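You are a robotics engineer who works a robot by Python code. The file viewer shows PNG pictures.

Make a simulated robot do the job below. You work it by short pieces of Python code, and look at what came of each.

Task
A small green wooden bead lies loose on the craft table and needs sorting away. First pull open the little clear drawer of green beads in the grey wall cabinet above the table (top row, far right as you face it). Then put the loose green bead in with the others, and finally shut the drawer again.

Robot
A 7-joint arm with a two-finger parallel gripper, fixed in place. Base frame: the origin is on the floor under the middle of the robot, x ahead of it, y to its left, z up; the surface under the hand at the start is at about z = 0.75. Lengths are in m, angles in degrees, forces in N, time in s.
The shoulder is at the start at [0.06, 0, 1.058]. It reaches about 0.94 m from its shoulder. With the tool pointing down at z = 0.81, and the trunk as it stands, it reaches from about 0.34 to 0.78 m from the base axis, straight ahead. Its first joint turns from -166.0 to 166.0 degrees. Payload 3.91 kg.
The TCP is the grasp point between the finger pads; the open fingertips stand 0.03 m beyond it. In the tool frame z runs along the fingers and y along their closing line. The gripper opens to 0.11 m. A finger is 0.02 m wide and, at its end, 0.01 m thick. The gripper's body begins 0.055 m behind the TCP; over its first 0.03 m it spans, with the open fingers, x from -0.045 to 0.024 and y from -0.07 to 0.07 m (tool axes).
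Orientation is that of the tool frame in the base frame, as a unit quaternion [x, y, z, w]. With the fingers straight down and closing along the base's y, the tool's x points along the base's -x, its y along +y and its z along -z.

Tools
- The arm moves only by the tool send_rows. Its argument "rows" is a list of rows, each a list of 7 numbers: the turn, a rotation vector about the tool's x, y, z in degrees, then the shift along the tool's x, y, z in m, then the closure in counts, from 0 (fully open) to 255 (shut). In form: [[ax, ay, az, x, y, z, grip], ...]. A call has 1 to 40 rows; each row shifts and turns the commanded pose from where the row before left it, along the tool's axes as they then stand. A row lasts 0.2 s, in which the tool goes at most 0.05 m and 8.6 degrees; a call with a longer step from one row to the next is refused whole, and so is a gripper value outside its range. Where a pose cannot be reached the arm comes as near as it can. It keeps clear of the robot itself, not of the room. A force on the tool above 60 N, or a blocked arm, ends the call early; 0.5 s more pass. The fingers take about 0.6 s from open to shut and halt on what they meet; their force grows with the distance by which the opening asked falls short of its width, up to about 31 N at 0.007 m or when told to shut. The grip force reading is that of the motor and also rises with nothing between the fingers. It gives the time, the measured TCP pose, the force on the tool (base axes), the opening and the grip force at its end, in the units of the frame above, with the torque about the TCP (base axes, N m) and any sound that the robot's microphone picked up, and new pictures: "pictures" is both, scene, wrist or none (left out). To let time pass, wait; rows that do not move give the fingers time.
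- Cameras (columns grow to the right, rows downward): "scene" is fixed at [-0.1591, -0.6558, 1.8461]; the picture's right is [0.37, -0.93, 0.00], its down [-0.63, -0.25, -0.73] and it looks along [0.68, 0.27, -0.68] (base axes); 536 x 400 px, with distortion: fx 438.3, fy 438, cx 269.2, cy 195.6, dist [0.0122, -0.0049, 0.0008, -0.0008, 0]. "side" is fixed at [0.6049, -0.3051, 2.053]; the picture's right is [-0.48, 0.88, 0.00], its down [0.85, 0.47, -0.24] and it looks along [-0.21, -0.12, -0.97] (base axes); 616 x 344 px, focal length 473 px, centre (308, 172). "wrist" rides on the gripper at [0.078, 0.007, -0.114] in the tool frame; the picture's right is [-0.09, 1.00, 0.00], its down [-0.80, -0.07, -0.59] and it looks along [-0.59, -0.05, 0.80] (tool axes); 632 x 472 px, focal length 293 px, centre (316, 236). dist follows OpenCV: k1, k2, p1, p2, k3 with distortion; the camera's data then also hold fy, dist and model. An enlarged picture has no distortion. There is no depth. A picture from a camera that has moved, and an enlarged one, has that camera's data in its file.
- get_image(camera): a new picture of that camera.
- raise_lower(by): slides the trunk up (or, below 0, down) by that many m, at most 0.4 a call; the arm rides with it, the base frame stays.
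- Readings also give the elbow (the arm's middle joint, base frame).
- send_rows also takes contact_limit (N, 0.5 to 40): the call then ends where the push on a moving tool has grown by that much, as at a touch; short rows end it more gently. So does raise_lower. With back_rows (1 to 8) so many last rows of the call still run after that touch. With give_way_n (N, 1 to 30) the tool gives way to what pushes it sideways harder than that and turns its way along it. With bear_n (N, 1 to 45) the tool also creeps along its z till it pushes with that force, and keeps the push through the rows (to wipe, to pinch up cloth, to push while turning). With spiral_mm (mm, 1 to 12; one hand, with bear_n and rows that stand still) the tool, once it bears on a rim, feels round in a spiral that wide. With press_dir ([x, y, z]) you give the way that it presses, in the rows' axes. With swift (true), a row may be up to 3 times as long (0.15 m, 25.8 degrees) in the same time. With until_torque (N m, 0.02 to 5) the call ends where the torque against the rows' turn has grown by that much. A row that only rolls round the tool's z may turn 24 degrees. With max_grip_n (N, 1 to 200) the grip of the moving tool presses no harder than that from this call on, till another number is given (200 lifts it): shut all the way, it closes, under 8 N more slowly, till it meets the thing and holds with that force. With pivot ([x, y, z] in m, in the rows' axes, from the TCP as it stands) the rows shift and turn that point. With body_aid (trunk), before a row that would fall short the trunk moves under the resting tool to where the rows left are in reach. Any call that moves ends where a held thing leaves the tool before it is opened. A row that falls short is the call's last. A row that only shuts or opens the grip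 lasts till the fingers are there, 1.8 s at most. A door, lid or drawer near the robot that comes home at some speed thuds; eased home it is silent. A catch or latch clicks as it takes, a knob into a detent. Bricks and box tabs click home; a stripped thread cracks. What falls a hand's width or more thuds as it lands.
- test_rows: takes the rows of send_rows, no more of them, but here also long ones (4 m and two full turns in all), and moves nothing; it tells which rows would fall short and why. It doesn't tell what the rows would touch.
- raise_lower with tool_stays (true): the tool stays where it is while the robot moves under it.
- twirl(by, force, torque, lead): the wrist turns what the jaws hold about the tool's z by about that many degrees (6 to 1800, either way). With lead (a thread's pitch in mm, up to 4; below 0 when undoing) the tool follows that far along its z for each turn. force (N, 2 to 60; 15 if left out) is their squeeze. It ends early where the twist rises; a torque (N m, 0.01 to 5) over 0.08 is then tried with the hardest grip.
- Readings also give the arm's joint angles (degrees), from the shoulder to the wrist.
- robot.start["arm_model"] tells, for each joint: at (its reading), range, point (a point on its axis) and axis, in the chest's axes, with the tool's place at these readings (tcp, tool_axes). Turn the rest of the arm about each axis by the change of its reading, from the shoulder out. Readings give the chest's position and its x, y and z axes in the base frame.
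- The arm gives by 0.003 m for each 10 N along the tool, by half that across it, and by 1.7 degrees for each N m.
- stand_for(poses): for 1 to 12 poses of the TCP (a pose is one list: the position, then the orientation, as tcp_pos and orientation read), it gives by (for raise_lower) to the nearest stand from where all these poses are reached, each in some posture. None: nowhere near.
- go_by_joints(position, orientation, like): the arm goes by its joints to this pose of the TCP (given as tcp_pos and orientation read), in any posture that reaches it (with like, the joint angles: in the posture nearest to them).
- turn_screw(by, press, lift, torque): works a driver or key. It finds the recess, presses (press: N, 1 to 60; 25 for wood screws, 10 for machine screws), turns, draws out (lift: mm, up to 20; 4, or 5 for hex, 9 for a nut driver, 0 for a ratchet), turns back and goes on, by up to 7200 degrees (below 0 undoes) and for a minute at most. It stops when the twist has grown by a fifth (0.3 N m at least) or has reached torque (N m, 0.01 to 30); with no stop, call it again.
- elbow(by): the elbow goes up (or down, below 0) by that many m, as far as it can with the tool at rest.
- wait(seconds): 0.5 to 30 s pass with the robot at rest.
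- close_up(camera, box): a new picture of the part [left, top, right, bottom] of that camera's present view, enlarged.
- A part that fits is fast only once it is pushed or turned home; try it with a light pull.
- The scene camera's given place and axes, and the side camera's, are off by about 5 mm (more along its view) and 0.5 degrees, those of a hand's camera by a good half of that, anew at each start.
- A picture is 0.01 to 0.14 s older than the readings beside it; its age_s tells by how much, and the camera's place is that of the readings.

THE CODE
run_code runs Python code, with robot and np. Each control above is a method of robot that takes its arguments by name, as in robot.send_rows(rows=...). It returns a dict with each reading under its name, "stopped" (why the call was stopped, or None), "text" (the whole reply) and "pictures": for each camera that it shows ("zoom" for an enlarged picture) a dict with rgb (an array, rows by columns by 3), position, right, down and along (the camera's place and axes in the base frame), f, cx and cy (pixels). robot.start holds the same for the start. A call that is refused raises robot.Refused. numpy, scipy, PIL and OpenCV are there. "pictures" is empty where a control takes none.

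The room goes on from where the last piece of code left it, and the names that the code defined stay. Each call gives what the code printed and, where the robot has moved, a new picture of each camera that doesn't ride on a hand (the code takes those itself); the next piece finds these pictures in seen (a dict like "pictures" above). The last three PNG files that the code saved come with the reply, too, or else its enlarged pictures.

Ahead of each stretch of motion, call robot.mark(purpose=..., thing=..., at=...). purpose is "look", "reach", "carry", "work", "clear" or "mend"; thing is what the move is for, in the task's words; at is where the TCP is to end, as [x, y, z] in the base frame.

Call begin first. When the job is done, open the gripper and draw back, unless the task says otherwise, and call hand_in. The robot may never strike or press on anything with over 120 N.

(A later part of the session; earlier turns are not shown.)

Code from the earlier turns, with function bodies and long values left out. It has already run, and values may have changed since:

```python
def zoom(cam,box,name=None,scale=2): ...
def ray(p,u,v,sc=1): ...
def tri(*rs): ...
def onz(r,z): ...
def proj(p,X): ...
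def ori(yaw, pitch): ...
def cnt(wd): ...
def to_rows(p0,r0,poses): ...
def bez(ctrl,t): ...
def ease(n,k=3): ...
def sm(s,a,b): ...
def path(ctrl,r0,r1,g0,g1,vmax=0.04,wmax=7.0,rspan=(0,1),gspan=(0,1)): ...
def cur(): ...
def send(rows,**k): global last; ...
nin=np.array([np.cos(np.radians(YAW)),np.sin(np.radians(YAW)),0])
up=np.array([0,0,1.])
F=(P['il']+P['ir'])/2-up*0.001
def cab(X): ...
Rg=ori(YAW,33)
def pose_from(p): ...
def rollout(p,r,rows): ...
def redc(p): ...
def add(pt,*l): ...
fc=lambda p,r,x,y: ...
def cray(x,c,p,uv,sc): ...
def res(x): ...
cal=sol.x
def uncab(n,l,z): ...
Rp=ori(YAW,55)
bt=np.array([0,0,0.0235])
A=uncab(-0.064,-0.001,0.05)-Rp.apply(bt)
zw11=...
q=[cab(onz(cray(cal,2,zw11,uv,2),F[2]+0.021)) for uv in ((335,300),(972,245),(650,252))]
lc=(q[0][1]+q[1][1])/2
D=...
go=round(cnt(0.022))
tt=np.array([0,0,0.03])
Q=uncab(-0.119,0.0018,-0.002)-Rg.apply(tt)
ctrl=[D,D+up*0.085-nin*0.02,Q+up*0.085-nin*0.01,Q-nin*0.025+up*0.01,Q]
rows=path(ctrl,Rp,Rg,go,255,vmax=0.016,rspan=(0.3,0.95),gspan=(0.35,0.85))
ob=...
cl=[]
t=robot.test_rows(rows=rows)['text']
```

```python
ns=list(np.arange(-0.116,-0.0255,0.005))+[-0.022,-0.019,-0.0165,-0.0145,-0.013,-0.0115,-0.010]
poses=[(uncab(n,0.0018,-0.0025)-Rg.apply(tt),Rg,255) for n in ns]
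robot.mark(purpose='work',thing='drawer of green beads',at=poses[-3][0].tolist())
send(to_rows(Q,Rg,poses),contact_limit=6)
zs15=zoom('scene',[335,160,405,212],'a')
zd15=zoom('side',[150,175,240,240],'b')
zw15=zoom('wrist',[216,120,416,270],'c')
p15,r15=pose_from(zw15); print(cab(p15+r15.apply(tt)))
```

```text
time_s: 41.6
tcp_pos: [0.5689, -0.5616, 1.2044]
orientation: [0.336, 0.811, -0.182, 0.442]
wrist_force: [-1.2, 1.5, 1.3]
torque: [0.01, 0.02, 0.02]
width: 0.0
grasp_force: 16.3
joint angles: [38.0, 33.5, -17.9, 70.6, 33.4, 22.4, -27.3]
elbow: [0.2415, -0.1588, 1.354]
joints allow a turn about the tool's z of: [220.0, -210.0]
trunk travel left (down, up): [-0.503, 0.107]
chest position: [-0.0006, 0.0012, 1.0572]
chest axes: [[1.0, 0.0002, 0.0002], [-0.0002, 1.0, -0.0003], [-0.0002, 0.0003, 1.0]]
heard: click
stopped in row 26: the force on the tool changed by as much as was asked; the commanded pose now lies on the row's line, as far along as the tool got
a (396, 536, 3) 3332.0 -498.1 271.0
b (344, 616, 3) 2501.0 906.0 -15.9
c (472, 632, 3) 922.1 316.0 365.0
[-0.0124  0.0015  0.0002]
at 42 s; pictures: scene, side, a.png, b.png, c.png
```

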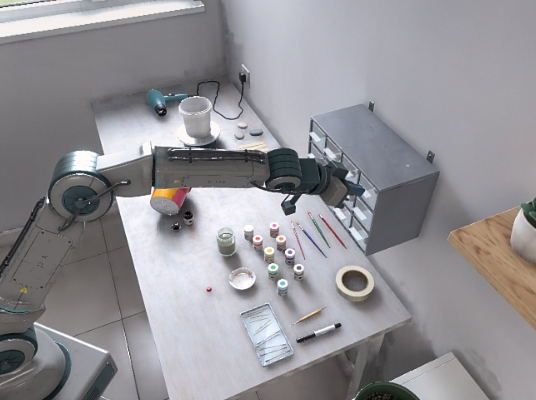

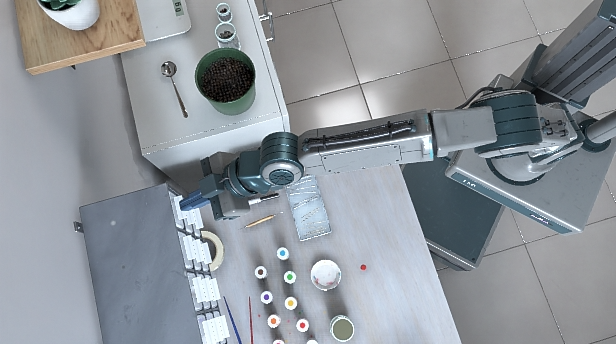

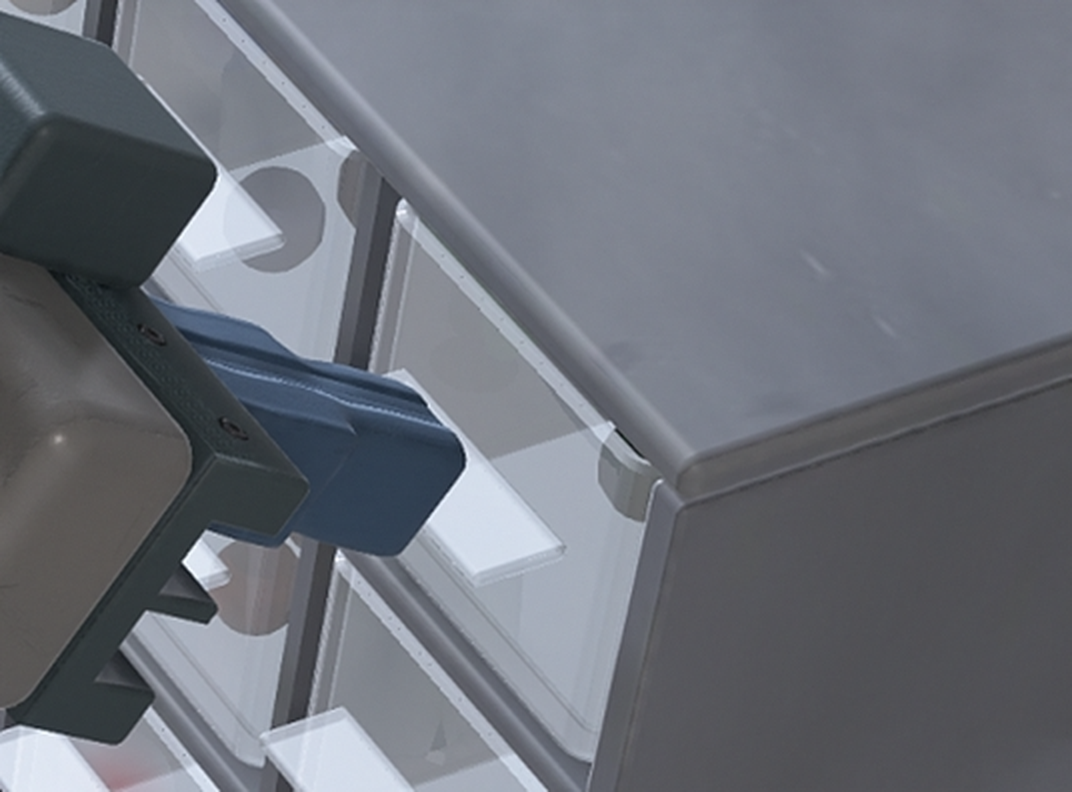

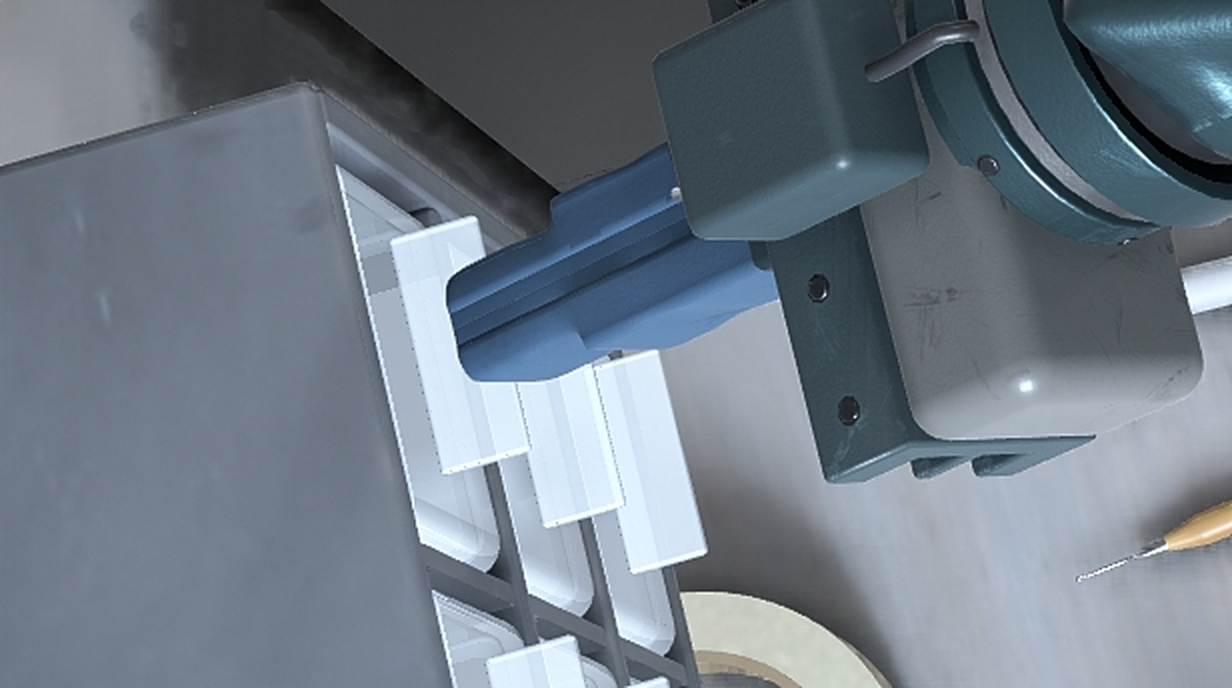

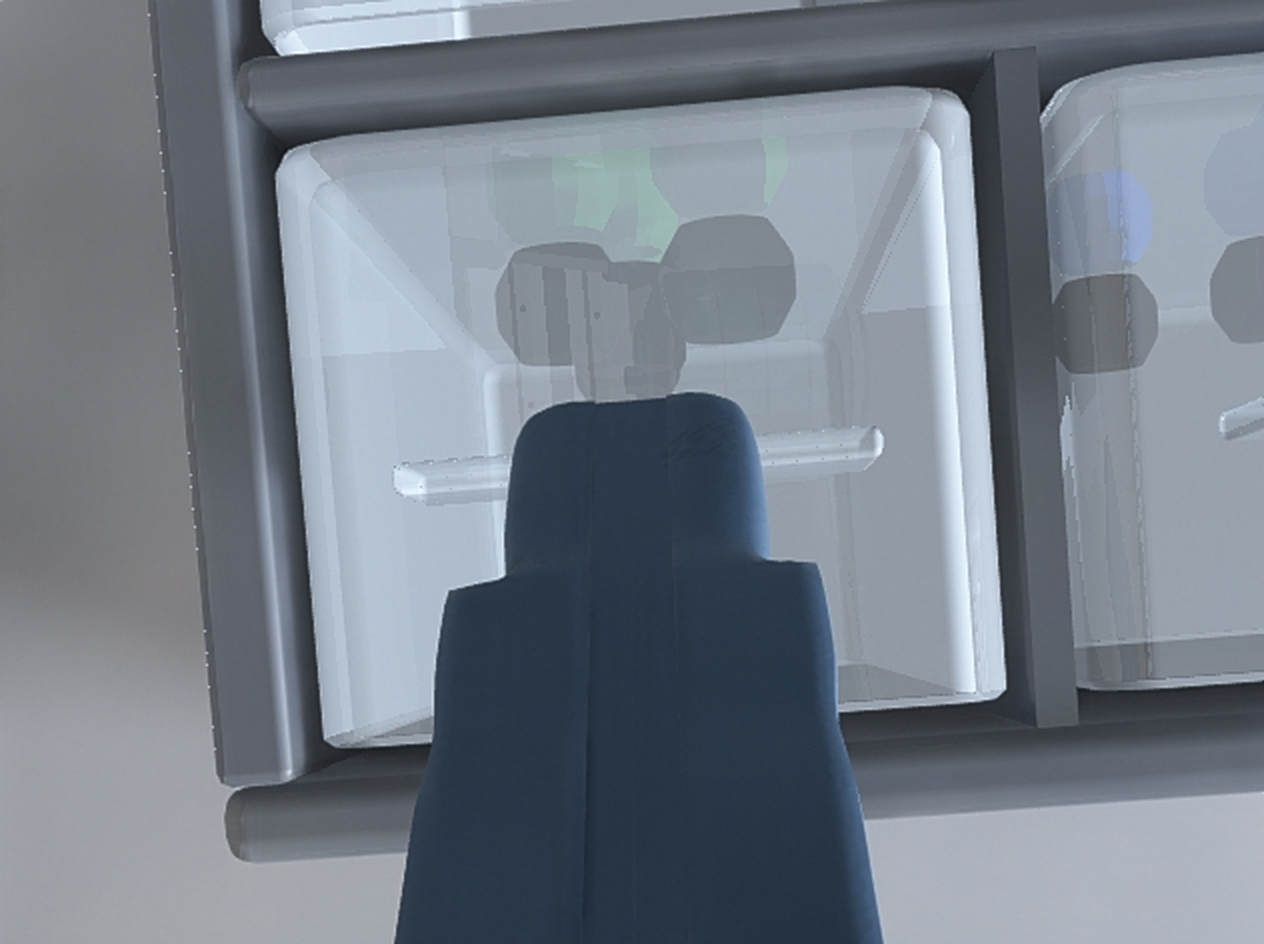

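```python
E=p15-nin*0.14+up*0.03
rows=path([p15,E],Rg,Rg,255,0,vmax=0.03,gspan=(0.2,1))
print(robot.test_rows(rows=rows)['text'])
robot.mark(purpose='clear',thing='drawer of green beads',at=E.tolist())
send(rows)
zs16=zoom('scene',[295,105,395,260],'a')
zd16=zoom('side',[150,175,240,240],'b')
zw16=zoom('wrist',[236,50,436,200],'c')
```

```text
every row is in reach
time_s: 43.5
tcp_pos: [0.4693, -0.4639, 1.2338]
orientation: [0.336, 0.81, -0.184, 0.443]
wrist_force: [0.6, -0.2, 0.2]
torque: [-0.01, -0.01, 0.04]
width: 0.11
grasp_force: 0.1
joint angles: [34.7, 10.6, -17.5, 99.4, 30.2, 15.1, -30.4]
elbow: [0.1376, -0.0697, 1.4238]
joints allow a turn about the tool's z of: [230.0, -220.0]
trunk travel left (down, up): [-0.503, 0.107]
chest position: [-0.0003, 0.0007, 1.0572]
chest axes: [[1.0, 0.0, -0.0001], [0.0, 1.0, 0.0002], [0.0001, -0.0002, 1.0]]
a (396, 536, 3) 1117.8 74.6 231.2
b (344, 616, 3) 2501.0 906.0 -15.9
c (472, 632, 3) 922.1 253.1 585.3
at 43 s; pictures: scene, side, a.png, b.png, c.png
```

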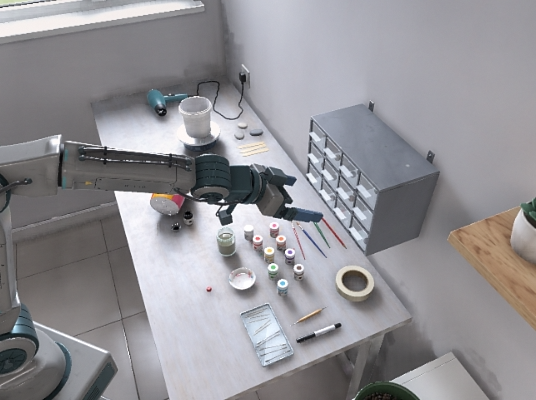

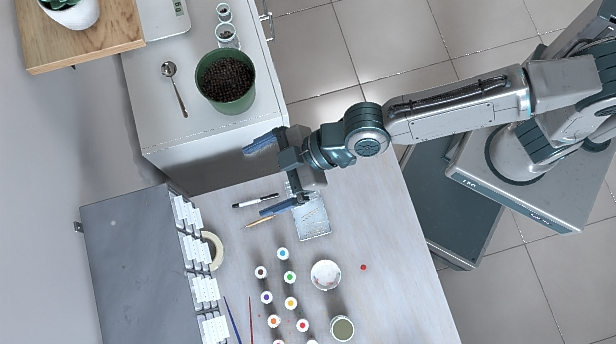

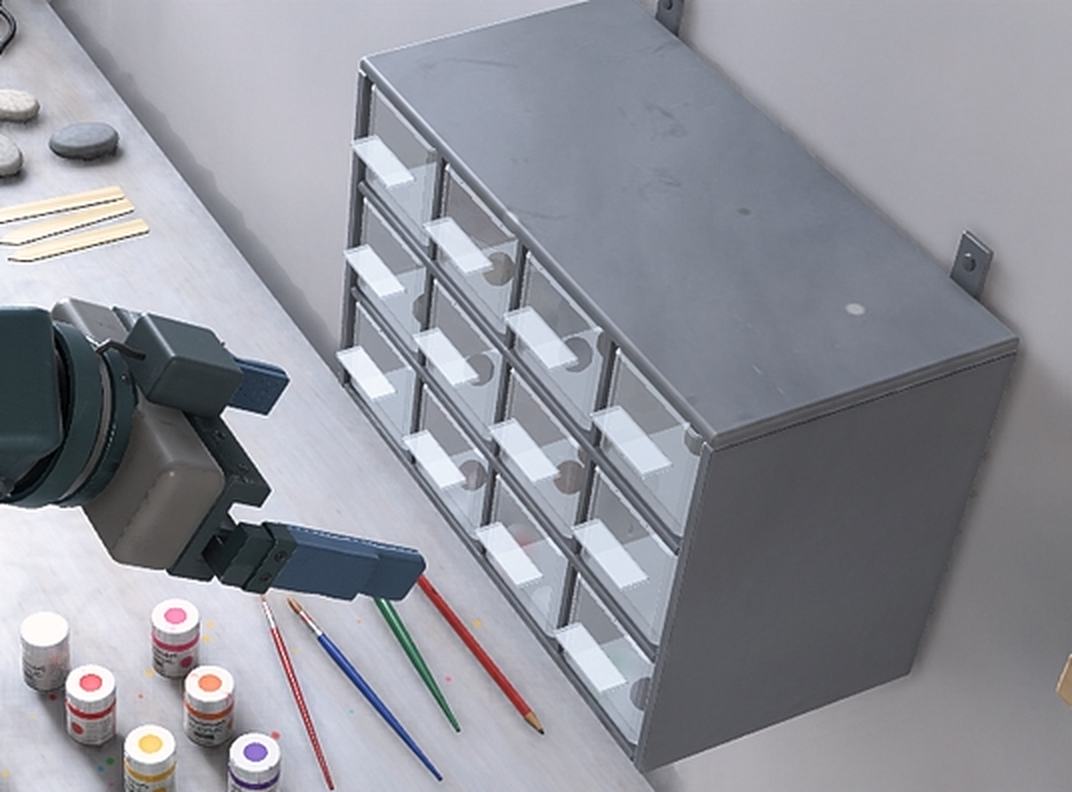

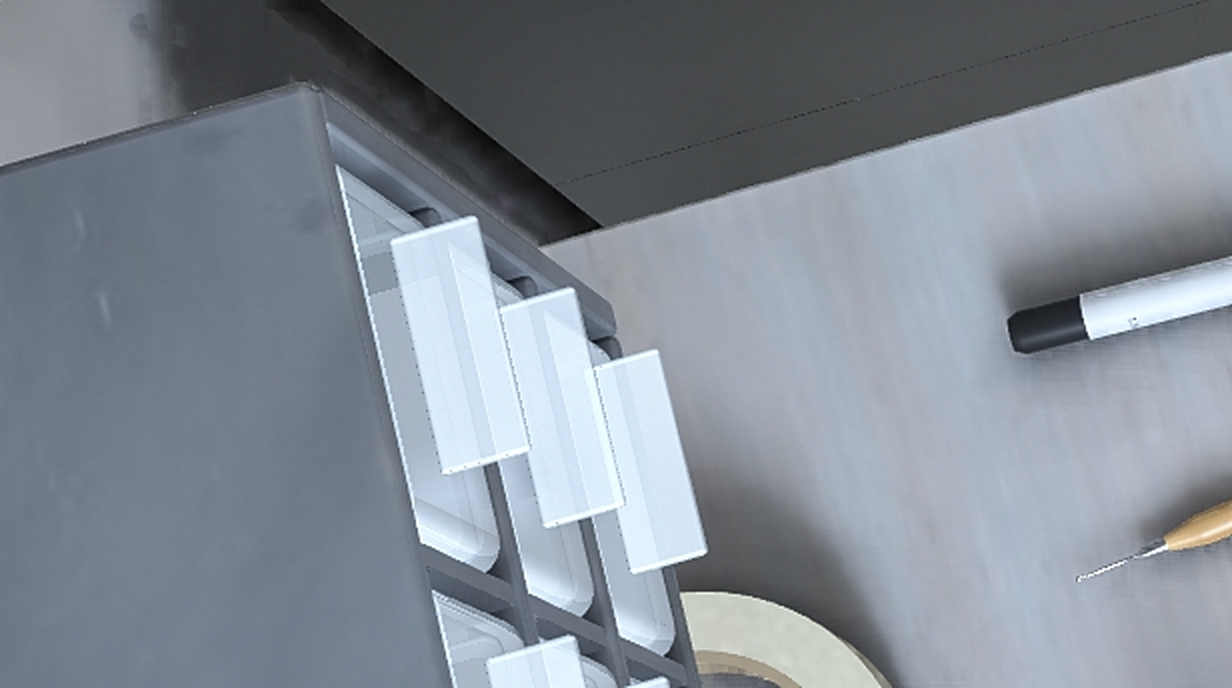

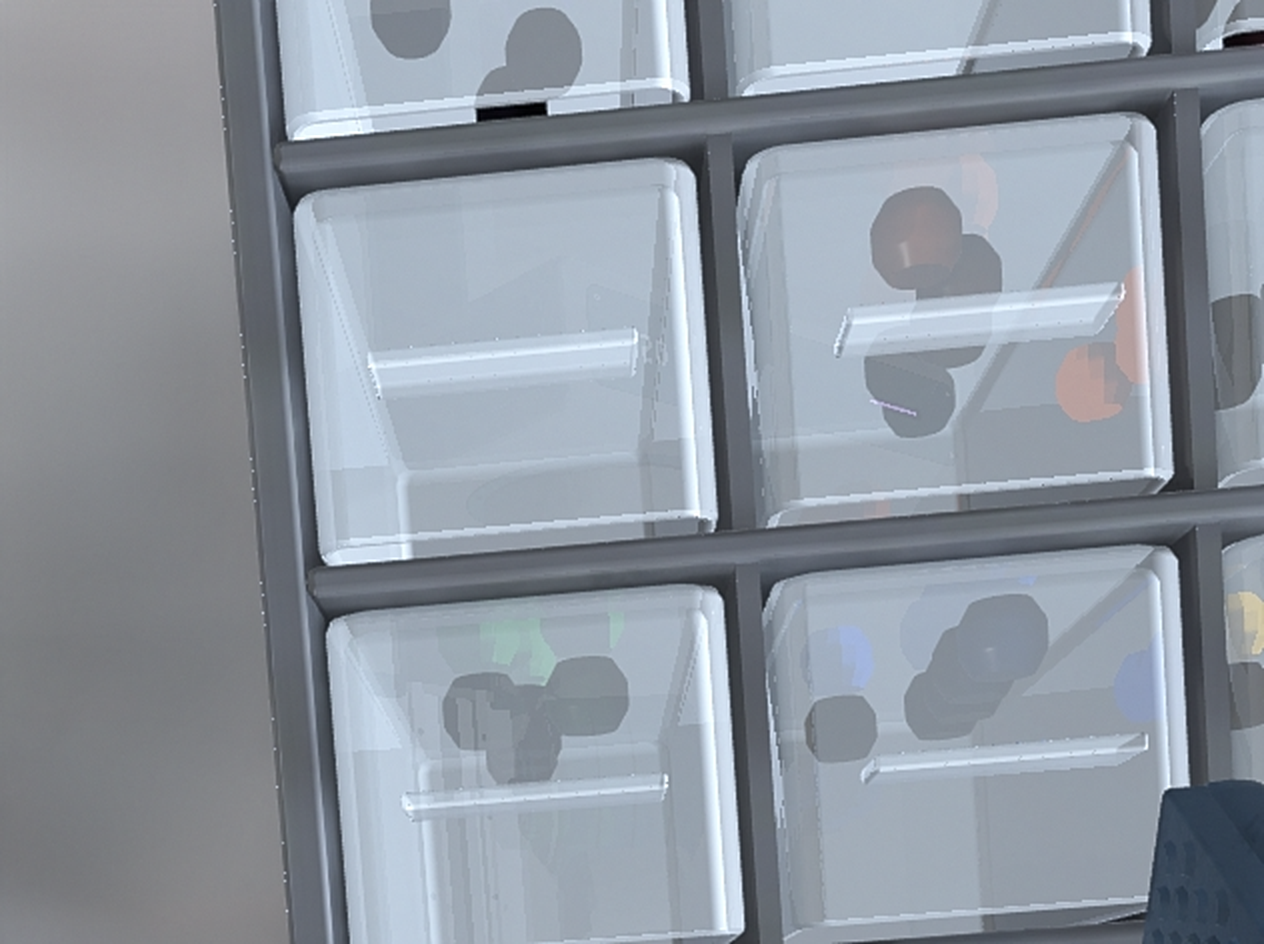

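Request:
hand_in()

```text
Handed in.
```

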